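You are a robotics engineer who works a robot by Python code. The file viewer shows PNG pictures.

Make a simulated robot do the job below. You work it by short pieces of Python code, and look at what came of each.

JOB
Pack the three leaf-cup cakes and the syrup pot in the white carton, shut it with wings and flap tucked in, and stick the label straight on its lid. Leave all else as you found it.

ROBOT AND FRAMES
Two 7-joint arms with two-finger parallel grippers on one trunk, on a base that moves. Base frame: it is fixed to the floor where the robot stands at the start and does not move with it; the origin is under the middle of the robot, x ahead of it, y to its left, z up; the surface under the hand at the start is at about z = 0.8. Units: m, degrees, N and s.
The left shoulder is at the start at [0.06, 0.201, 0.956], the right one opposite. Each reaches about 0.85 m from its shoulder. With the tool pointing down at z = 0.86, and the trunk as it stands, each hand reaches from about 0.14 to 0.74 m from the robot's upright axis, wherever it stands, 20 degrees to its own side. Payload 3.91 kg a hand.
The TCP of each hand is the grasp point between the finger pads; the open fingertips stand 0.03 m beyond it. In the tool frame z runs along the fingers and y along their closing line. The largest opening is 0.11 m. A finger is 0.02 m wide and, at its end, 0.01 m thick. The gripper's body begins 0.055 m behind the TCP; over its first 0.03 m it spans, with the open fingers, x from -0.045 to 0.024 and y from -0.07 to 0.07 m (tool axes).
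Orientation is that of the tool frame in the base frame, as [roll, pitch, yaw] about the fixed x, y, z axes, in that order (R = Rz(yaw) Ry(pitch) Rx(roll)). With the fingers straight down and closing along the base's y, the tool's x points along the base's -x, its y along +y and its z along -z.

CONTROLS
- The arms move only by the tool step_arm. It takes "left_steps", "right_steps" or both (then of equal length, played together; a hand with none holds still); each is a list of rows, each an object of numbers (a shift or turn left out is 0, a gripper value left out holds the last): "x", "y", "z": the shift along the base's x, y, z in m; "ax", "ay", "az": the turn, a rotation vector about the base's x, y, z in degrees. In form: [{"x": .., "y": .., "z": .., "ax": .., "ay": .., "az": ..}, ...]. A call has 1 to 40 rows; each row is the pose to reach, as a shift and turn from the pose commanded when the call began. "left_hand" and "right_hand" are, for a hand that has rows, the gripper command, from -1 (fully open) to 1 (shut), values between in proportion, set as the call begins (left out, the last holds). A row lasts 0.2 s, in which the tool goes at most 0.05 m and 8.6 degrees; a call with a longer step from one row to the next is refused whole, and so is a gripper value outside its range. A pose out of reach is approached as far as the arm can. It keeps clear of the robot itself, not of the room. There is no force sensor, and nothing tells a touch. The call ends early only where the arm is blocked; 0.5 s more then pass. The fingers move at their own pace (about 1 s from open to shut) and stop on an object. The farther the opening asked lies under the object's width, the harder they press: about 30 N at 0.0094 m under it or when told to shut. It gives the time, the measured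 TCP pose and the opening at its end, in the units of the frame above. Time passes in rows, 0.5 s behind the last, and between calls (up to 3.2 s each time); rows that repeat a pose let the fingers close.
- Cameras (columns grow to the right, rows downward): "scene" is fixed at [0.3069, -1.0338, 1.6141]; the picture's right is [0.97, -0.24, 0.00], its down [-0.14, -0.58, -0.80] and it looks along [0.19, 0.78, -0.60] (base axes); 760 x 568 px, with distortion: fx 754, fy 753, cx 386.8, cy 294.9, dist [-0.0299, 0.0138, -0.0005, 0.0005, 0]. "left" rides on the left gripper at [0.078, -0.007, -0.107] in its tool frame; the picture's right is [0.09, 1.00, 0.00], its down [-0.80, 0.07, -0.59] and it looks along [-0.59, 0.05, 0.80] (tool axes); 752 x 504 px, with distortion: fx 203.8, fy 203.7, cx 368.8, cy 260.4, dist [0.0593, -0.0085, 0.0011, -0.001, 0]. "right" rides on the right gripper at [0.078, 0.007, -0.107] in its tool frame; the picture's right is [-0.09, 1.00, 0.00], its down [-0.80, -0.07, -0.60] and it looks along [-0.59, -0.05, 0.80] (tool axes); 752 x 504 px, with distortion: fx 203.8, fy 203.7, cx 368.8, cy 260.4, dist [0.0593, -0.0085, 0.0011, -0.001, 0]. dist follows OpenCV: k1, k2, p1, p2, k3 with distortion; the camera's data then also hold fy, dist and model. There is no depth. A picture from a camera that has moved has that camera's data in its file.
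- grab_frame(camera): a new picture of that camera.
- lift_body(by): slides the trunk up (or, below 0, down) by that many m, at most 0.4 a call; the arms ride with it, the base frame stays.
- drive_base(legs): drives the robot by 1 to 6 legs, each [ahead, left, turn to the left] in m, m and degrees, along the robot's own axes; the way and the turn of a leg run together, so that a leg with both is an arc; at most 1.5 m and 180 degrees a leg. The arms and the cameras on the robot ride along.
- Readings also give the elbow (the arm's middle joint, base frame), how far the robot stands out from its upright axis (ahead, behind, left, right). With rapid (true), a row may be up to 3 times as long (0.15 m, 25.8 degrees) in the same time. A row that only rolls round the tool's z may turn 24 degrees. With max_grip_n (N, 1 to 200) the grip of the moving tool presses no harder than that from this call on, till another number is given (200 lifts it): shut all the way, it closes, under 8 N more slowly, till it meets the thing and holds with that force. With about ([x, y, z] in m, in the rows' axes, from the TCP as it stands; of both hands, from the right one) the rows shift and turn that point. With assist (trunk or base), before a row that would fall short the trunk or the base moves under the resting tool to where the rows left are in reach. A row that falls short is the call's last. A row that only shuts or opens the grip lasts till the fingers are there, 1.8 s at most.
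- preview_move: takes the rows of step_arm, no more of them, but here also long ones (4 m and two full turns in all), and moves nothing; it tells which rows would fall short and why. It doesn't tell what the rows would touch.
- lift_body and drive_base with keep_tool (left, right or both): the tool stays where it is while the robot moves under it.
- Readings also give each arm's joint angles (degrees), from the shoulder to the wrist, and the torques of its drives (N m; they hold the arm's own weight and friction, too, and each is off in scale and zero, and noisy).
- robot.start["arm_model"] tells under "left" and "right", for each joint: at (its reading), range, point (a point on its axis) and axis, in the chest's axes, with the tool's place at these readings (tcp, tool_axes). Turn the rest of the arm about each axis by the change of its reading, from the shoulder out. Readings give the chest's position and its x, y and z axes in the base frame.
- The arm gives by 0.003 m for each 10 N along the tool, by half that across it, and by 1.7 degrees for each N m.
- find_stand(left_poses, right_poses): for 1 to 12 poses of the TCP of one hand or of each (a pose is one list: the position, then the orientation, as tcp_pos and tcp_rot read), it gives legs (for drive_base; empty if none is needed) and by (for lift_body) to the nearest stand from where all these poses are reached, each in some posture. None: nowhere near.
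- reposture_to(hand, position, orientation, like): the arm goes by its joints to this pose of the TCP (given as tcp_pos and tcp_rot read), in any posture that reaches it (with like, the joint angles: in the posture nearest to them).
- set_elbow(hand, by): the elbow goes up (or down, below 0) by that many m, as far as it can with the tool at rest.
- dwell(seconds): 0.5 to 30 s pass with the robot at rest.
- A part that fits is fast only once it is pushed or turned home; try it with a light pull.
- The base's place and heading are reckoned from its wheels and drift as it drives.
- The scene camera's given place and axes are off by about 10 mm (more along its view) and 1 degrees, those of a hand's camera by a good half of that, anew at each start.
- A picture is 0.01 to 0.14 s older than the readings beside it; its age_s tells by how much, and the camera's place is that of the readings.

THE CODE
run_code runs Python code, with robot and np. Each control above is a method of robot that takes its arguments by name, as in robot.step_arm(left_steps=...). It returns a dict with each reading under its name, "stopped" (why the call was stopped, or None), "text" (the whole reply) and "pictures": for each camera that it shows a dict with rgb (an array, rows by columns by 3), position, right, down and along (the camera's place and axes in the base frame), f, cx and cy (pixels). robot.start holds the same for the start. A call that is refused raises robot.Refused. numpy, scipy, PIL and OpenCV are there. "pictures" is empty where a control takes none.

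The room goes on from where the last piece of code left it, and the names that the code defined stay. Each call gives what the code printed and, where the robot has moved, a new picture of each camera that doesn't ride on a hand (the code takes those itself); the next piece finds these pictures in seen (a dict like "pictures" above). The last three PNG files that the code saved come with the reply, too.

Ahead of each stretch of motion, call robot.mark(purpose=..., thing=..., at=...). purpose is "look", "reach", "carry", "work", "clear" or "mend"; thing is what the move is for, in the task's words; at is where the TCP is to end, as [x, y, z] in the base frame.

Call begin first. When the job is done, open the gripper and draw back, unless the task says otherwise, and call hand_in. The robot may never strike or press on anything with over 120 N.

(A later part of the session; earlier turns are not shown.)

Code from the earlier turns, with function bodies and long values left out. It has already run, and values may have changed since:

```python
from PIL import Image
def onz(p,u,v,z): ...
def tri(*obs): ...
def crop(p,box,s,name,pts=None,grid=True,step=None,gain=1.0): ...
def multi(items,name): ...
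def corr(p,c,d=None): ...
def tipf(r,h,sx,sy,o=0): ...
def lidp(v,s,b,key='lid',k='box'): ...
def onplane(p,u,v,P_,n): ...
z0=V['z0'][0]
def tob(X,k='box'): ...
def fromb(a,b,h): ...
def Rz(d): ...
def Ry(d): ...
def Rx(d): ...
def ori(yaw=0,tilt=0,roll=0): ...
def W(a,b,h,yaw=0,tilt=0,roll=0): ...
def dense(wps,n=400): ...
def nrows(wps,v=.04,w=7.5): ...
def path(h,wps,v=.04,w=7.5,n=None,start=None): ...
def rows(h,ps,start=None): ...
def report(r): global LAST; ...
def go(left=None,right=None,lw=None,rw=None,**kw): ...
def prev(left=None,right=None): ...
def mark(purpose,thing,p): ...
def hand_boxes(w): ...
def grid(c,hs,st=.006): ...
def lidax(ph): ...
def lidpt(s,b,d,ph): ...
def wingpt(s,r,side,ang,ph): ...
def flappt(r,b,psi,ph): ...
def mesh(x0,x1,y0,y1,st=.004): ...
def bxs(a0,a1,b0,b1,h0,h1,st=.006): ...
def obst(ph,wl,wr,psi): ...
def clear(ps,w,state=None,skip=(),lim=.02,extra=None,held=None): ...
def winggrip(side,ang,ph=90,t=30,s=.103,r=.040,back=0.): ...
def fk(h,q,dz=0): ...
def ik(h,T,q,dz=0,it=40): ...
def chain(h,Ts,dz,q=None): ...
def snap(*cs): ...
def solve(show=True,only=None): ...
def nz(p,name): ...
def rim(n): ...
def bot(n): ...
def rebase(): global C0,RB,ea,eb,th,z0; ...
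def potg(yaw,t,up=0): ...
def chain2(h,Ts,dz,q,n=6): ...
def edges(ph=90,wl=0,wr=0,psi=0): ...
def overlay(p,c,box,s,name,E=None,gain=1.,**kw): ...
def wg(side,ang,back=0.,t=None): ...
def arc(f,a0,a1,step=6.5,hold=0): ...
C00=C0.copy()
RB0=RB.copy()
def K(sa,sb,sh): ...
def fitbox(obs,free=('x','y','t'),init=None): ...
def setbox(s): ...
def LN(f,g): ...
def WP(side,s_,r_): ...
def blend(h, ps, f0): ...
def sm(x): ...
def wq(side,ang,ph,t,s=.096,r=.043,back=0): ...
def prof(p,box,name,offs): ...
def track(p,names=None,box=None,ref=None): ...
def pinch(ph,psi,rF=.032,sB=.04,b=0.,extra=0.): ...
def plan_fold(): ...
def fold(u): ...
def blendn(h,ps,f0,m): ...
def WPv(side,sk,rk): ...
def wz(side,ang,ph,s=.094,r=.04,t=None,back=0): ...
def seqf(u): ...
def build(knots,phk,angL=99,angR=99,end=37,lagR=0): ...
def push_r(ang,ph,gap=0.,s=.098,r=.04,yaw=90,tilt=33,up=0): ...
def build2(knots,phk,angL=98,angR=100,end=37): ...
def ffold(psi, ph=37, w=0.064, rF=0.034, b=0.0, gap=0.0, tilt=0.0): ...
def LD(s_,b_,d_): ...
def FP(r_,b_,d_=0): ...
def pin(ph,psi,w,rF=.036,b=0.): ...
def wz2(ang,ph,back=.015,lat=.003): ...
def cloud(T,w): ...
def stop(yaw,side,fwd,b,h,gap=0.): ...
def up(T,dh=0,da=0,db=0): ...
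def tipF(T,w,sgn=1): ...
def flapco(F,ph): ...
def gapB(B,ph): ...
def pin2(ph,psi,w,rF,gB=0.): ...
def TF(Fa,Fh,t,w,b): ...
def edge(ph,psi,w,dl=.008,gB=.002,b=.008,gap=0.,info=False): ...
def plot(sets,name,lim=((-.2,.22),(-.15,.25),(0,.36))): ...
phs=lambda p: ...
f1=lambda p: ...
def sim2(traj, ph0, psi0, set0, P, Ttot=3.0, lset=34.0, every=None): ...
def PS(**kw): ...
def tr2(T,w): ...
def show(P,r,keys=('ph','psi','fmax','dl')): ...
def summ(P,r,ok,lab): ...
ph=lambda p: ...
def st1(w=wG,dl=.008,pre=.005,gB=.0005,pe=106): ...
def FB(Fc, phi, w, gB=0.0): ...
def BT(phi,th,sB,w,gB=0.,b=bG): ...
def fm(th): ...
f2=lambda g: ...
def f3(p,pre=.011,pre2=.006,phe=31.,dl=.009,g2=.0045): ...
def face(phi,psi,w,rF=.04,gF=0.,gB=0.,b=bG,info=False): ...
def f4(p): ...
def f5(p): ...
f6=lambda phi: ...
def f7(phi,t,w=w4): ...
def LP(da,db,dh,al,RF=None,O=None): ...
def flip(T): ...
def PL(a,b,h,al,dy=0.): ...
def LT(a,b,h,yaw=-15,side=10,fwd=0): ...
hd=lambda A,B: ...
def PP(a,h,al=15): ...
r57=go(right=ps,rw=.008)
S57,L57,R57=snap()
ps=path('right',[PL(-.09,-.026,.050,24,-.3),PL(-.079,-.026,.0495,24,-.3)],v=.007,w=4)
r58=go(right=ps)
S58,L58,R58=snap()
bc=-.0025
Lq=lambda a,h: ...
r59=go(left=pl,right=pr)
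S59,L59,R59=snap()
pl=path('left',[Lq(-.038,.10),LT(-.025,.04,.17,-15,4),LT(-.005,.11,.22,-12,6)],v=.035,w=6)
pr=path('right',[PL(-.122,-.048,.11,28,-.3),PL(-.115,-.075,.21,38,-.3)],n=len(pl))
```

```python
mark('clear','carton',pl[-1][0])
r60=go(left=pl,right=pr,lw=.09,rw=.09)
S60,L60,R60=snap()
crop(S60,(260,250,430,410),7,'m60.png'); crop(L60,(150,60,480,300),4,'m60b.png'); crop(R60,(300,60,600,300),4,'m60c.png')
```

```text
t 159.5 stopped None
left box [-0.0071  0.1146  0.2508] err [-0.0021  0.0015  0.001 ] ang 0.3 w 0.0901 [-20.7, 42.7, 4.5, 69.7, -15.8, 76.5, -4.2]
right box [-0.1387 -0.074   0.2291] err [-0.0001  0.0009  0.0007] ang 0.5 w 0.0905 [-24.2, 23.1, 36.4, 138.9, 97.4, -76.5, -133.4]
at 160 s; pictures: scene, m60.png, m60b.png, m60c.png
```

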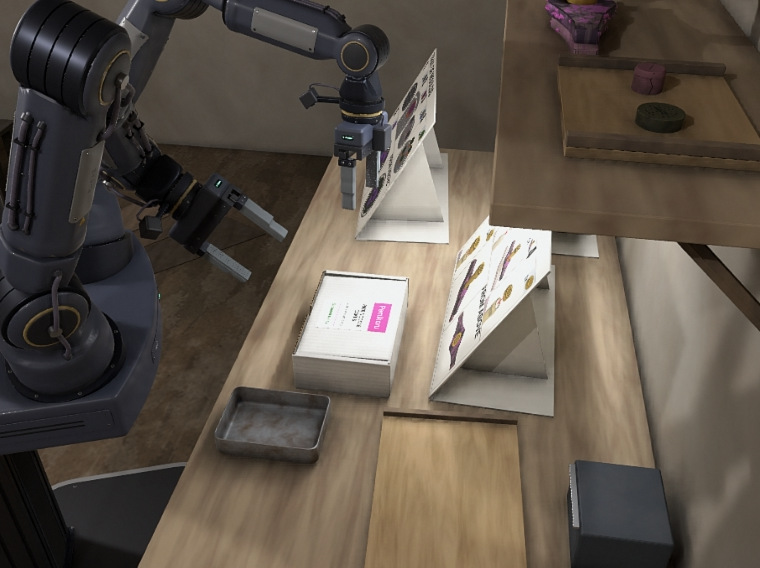

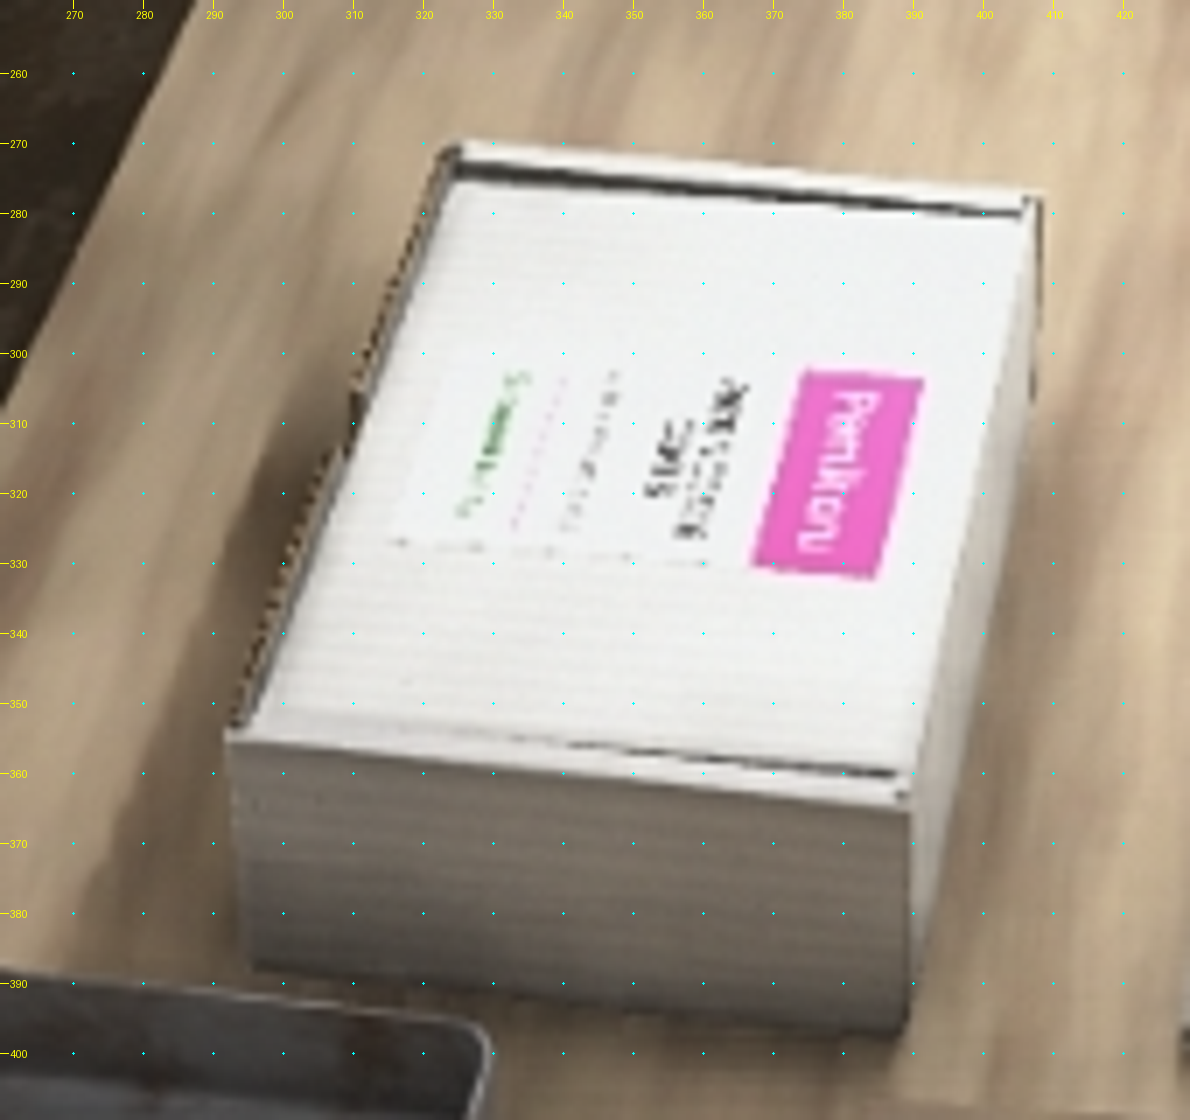

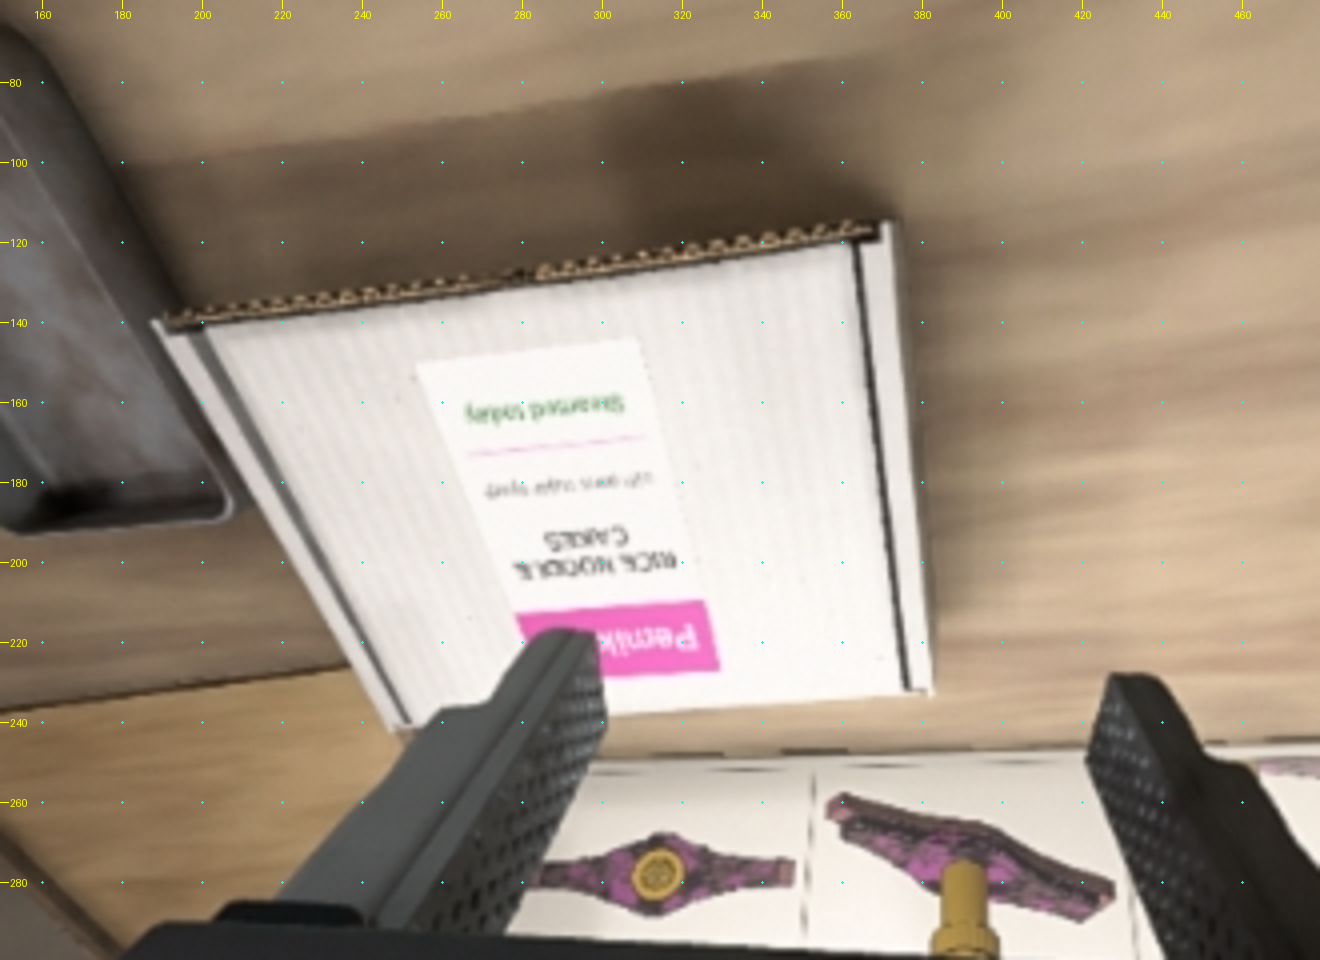

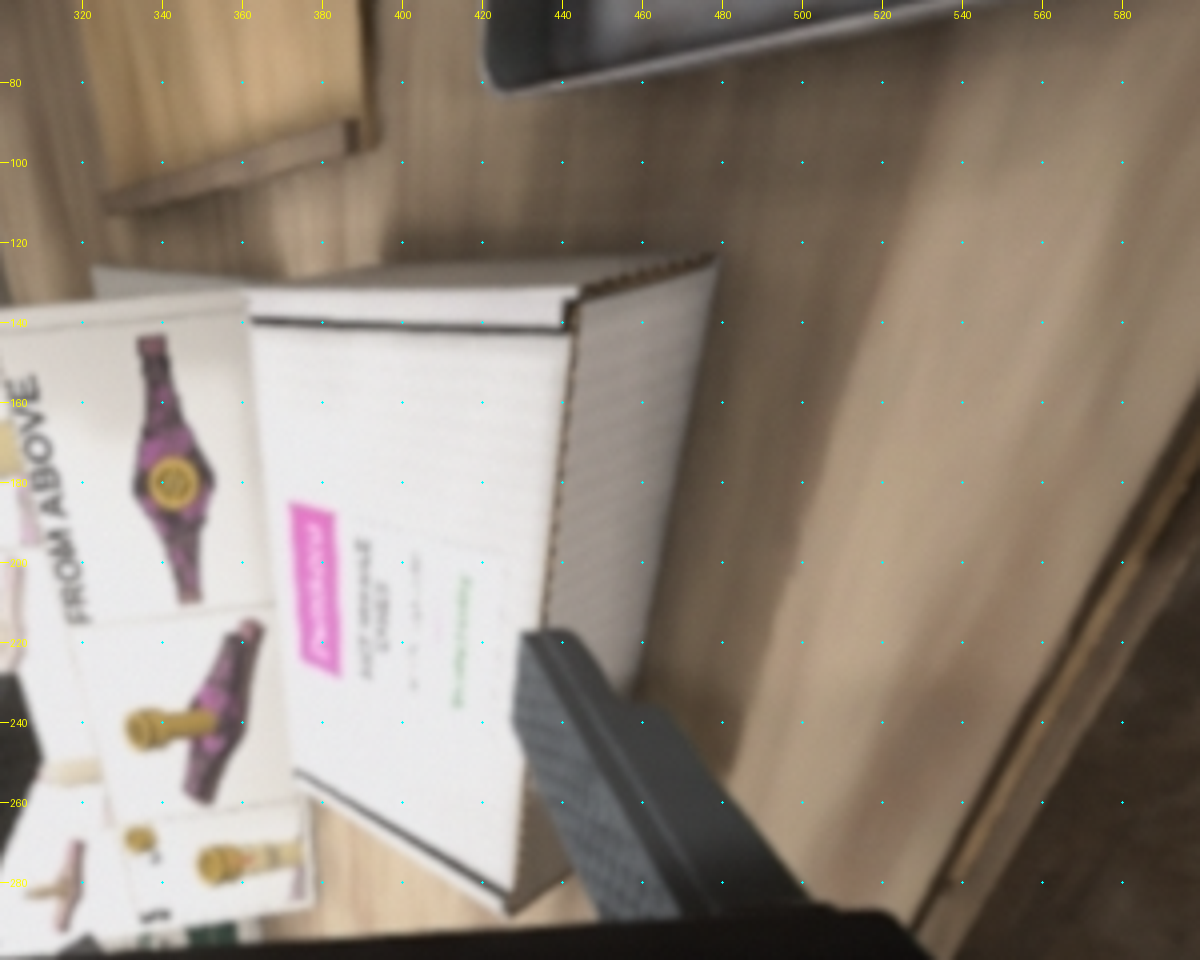

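```python
qs=corr(S60,'scene'); ql_=corr(L60,'left'); qr=corr(R60,'right')
A=lambda u,v,h:tob(onz(ql_,u,v,z0+h))
nR,nL,fL=A(253.3,150,.0665),A(308.5,144,.0665),A(329.6,227.2,.069)
FR,FL_,BL,BR=A(187.2,139.6,.069),A(372.5,114.6,.069),A(382.6,233,.069),A(247,242.5,.069)
print('label',hd(nL,fL),hd(nR,nL)-90,'box',hd(FL_,BL),hd(FR,BR),hd(FR,FL_)-90,hd(BR,BL)-90)
cb=(FR+FL_+BL+BR)/4; print('label centre - box centre',(nR+fL)/2-cb,'box moved',(fromb(*cb)-C00)@RB0)
print('near corner',tob(tri((qs,315.2,326.6),(ql_,253.3,150))[0]),'far corner',tob(tri((qs,391.5,303.6),(ql_,329.6,227.2))[0]))
d=np.abs(S60['rgb'][320:335,310:370].astype(float)-S59['rgb'][320:335,310:370]).mean(); print('edge change',d)
S0=robot.start['pictures']['scene']['rgb']
Image.fromarray(np.hstack([S0,S60['rgb']])).save('cmp.png')
Image.fromarray(((S0.astype(float)+S60['rgb'])/2).astype(np.uint8)).resize((1520,1136),Image.BICUBIC).save('blend.png')
```

```text
label -0.16074865179741818 -0.0660849738551974 box -0.2100176058982913 0.3279851925161239 0.43903581796250535 0.7584589684194043
label centre - box centre [ 0.0007 -0.0028 -0.0012] box moved [-0.0218 -0.0107  0.069 ]
near corner [-0.0543 -0.0439  0.065 ] far corner [0.0588 0.0312 0.0693]
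edge change 15.252222222222223
at 160 s; pictures: cmp.png, blend.png
```

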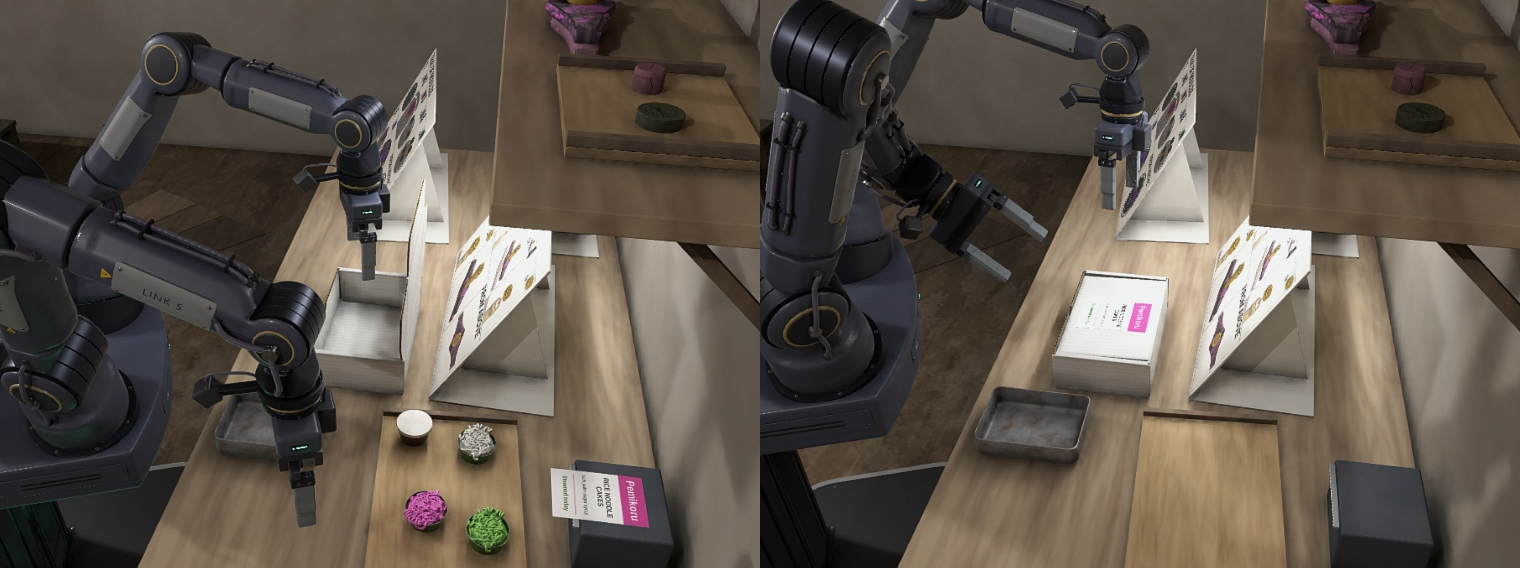

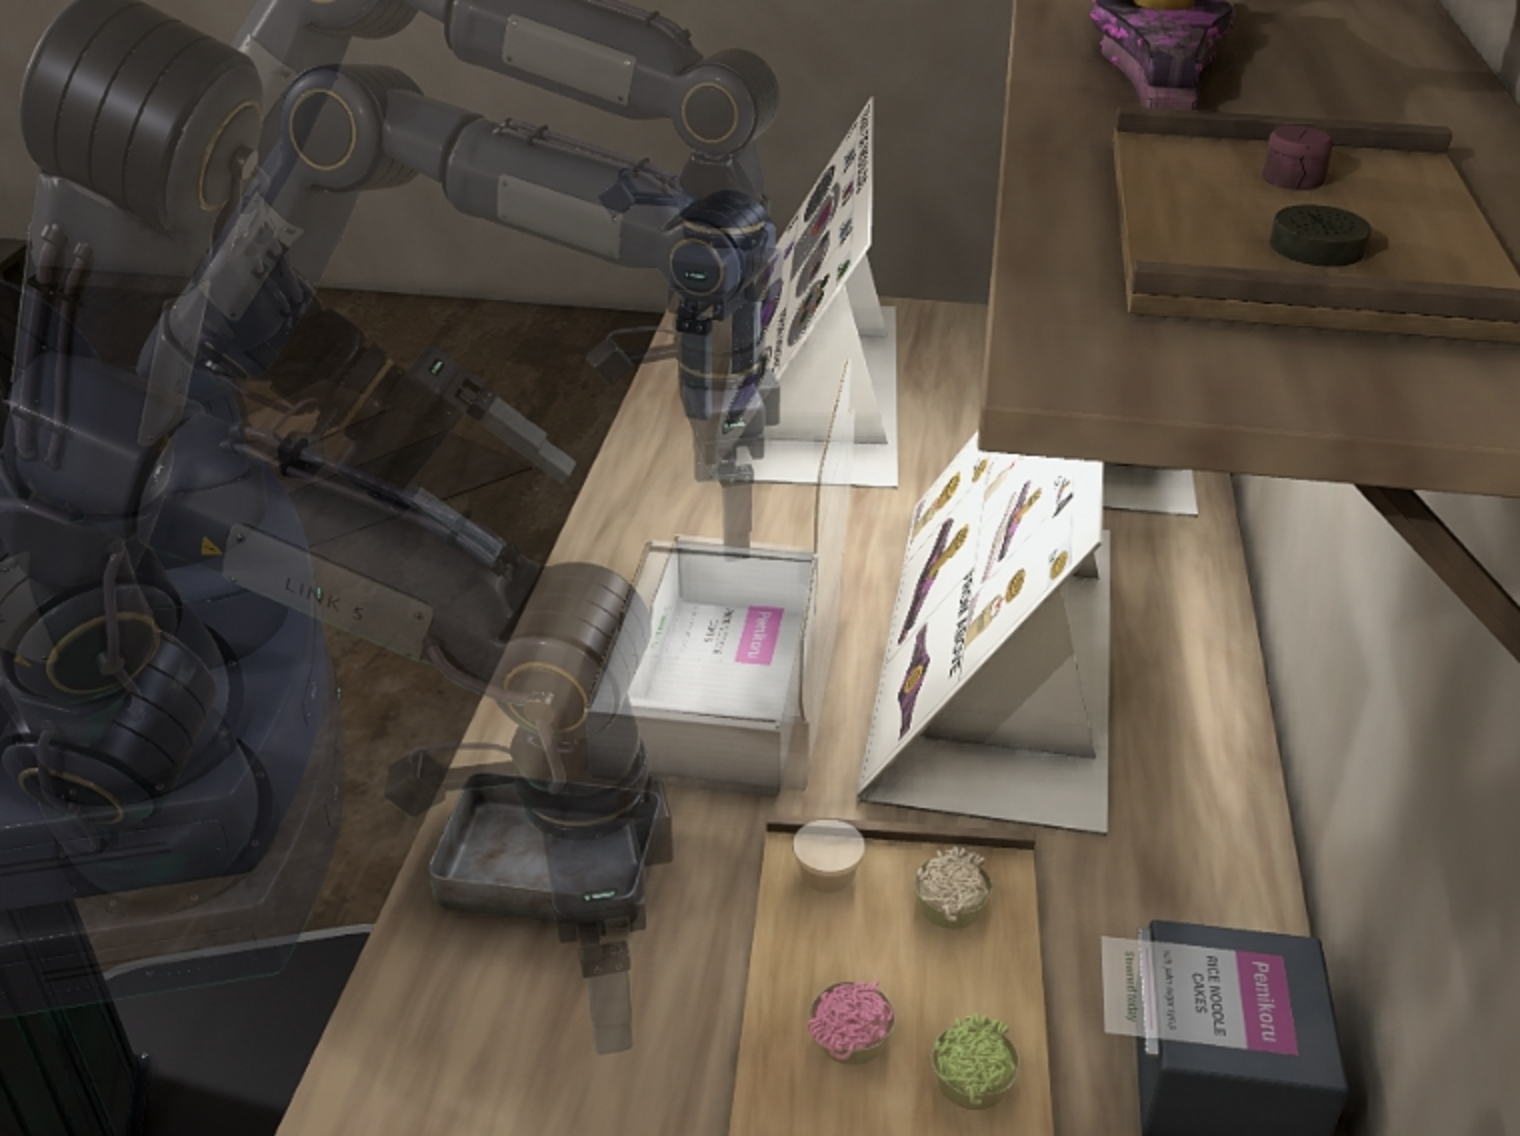

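Request:
hand_in()

```text
Handed in.
```

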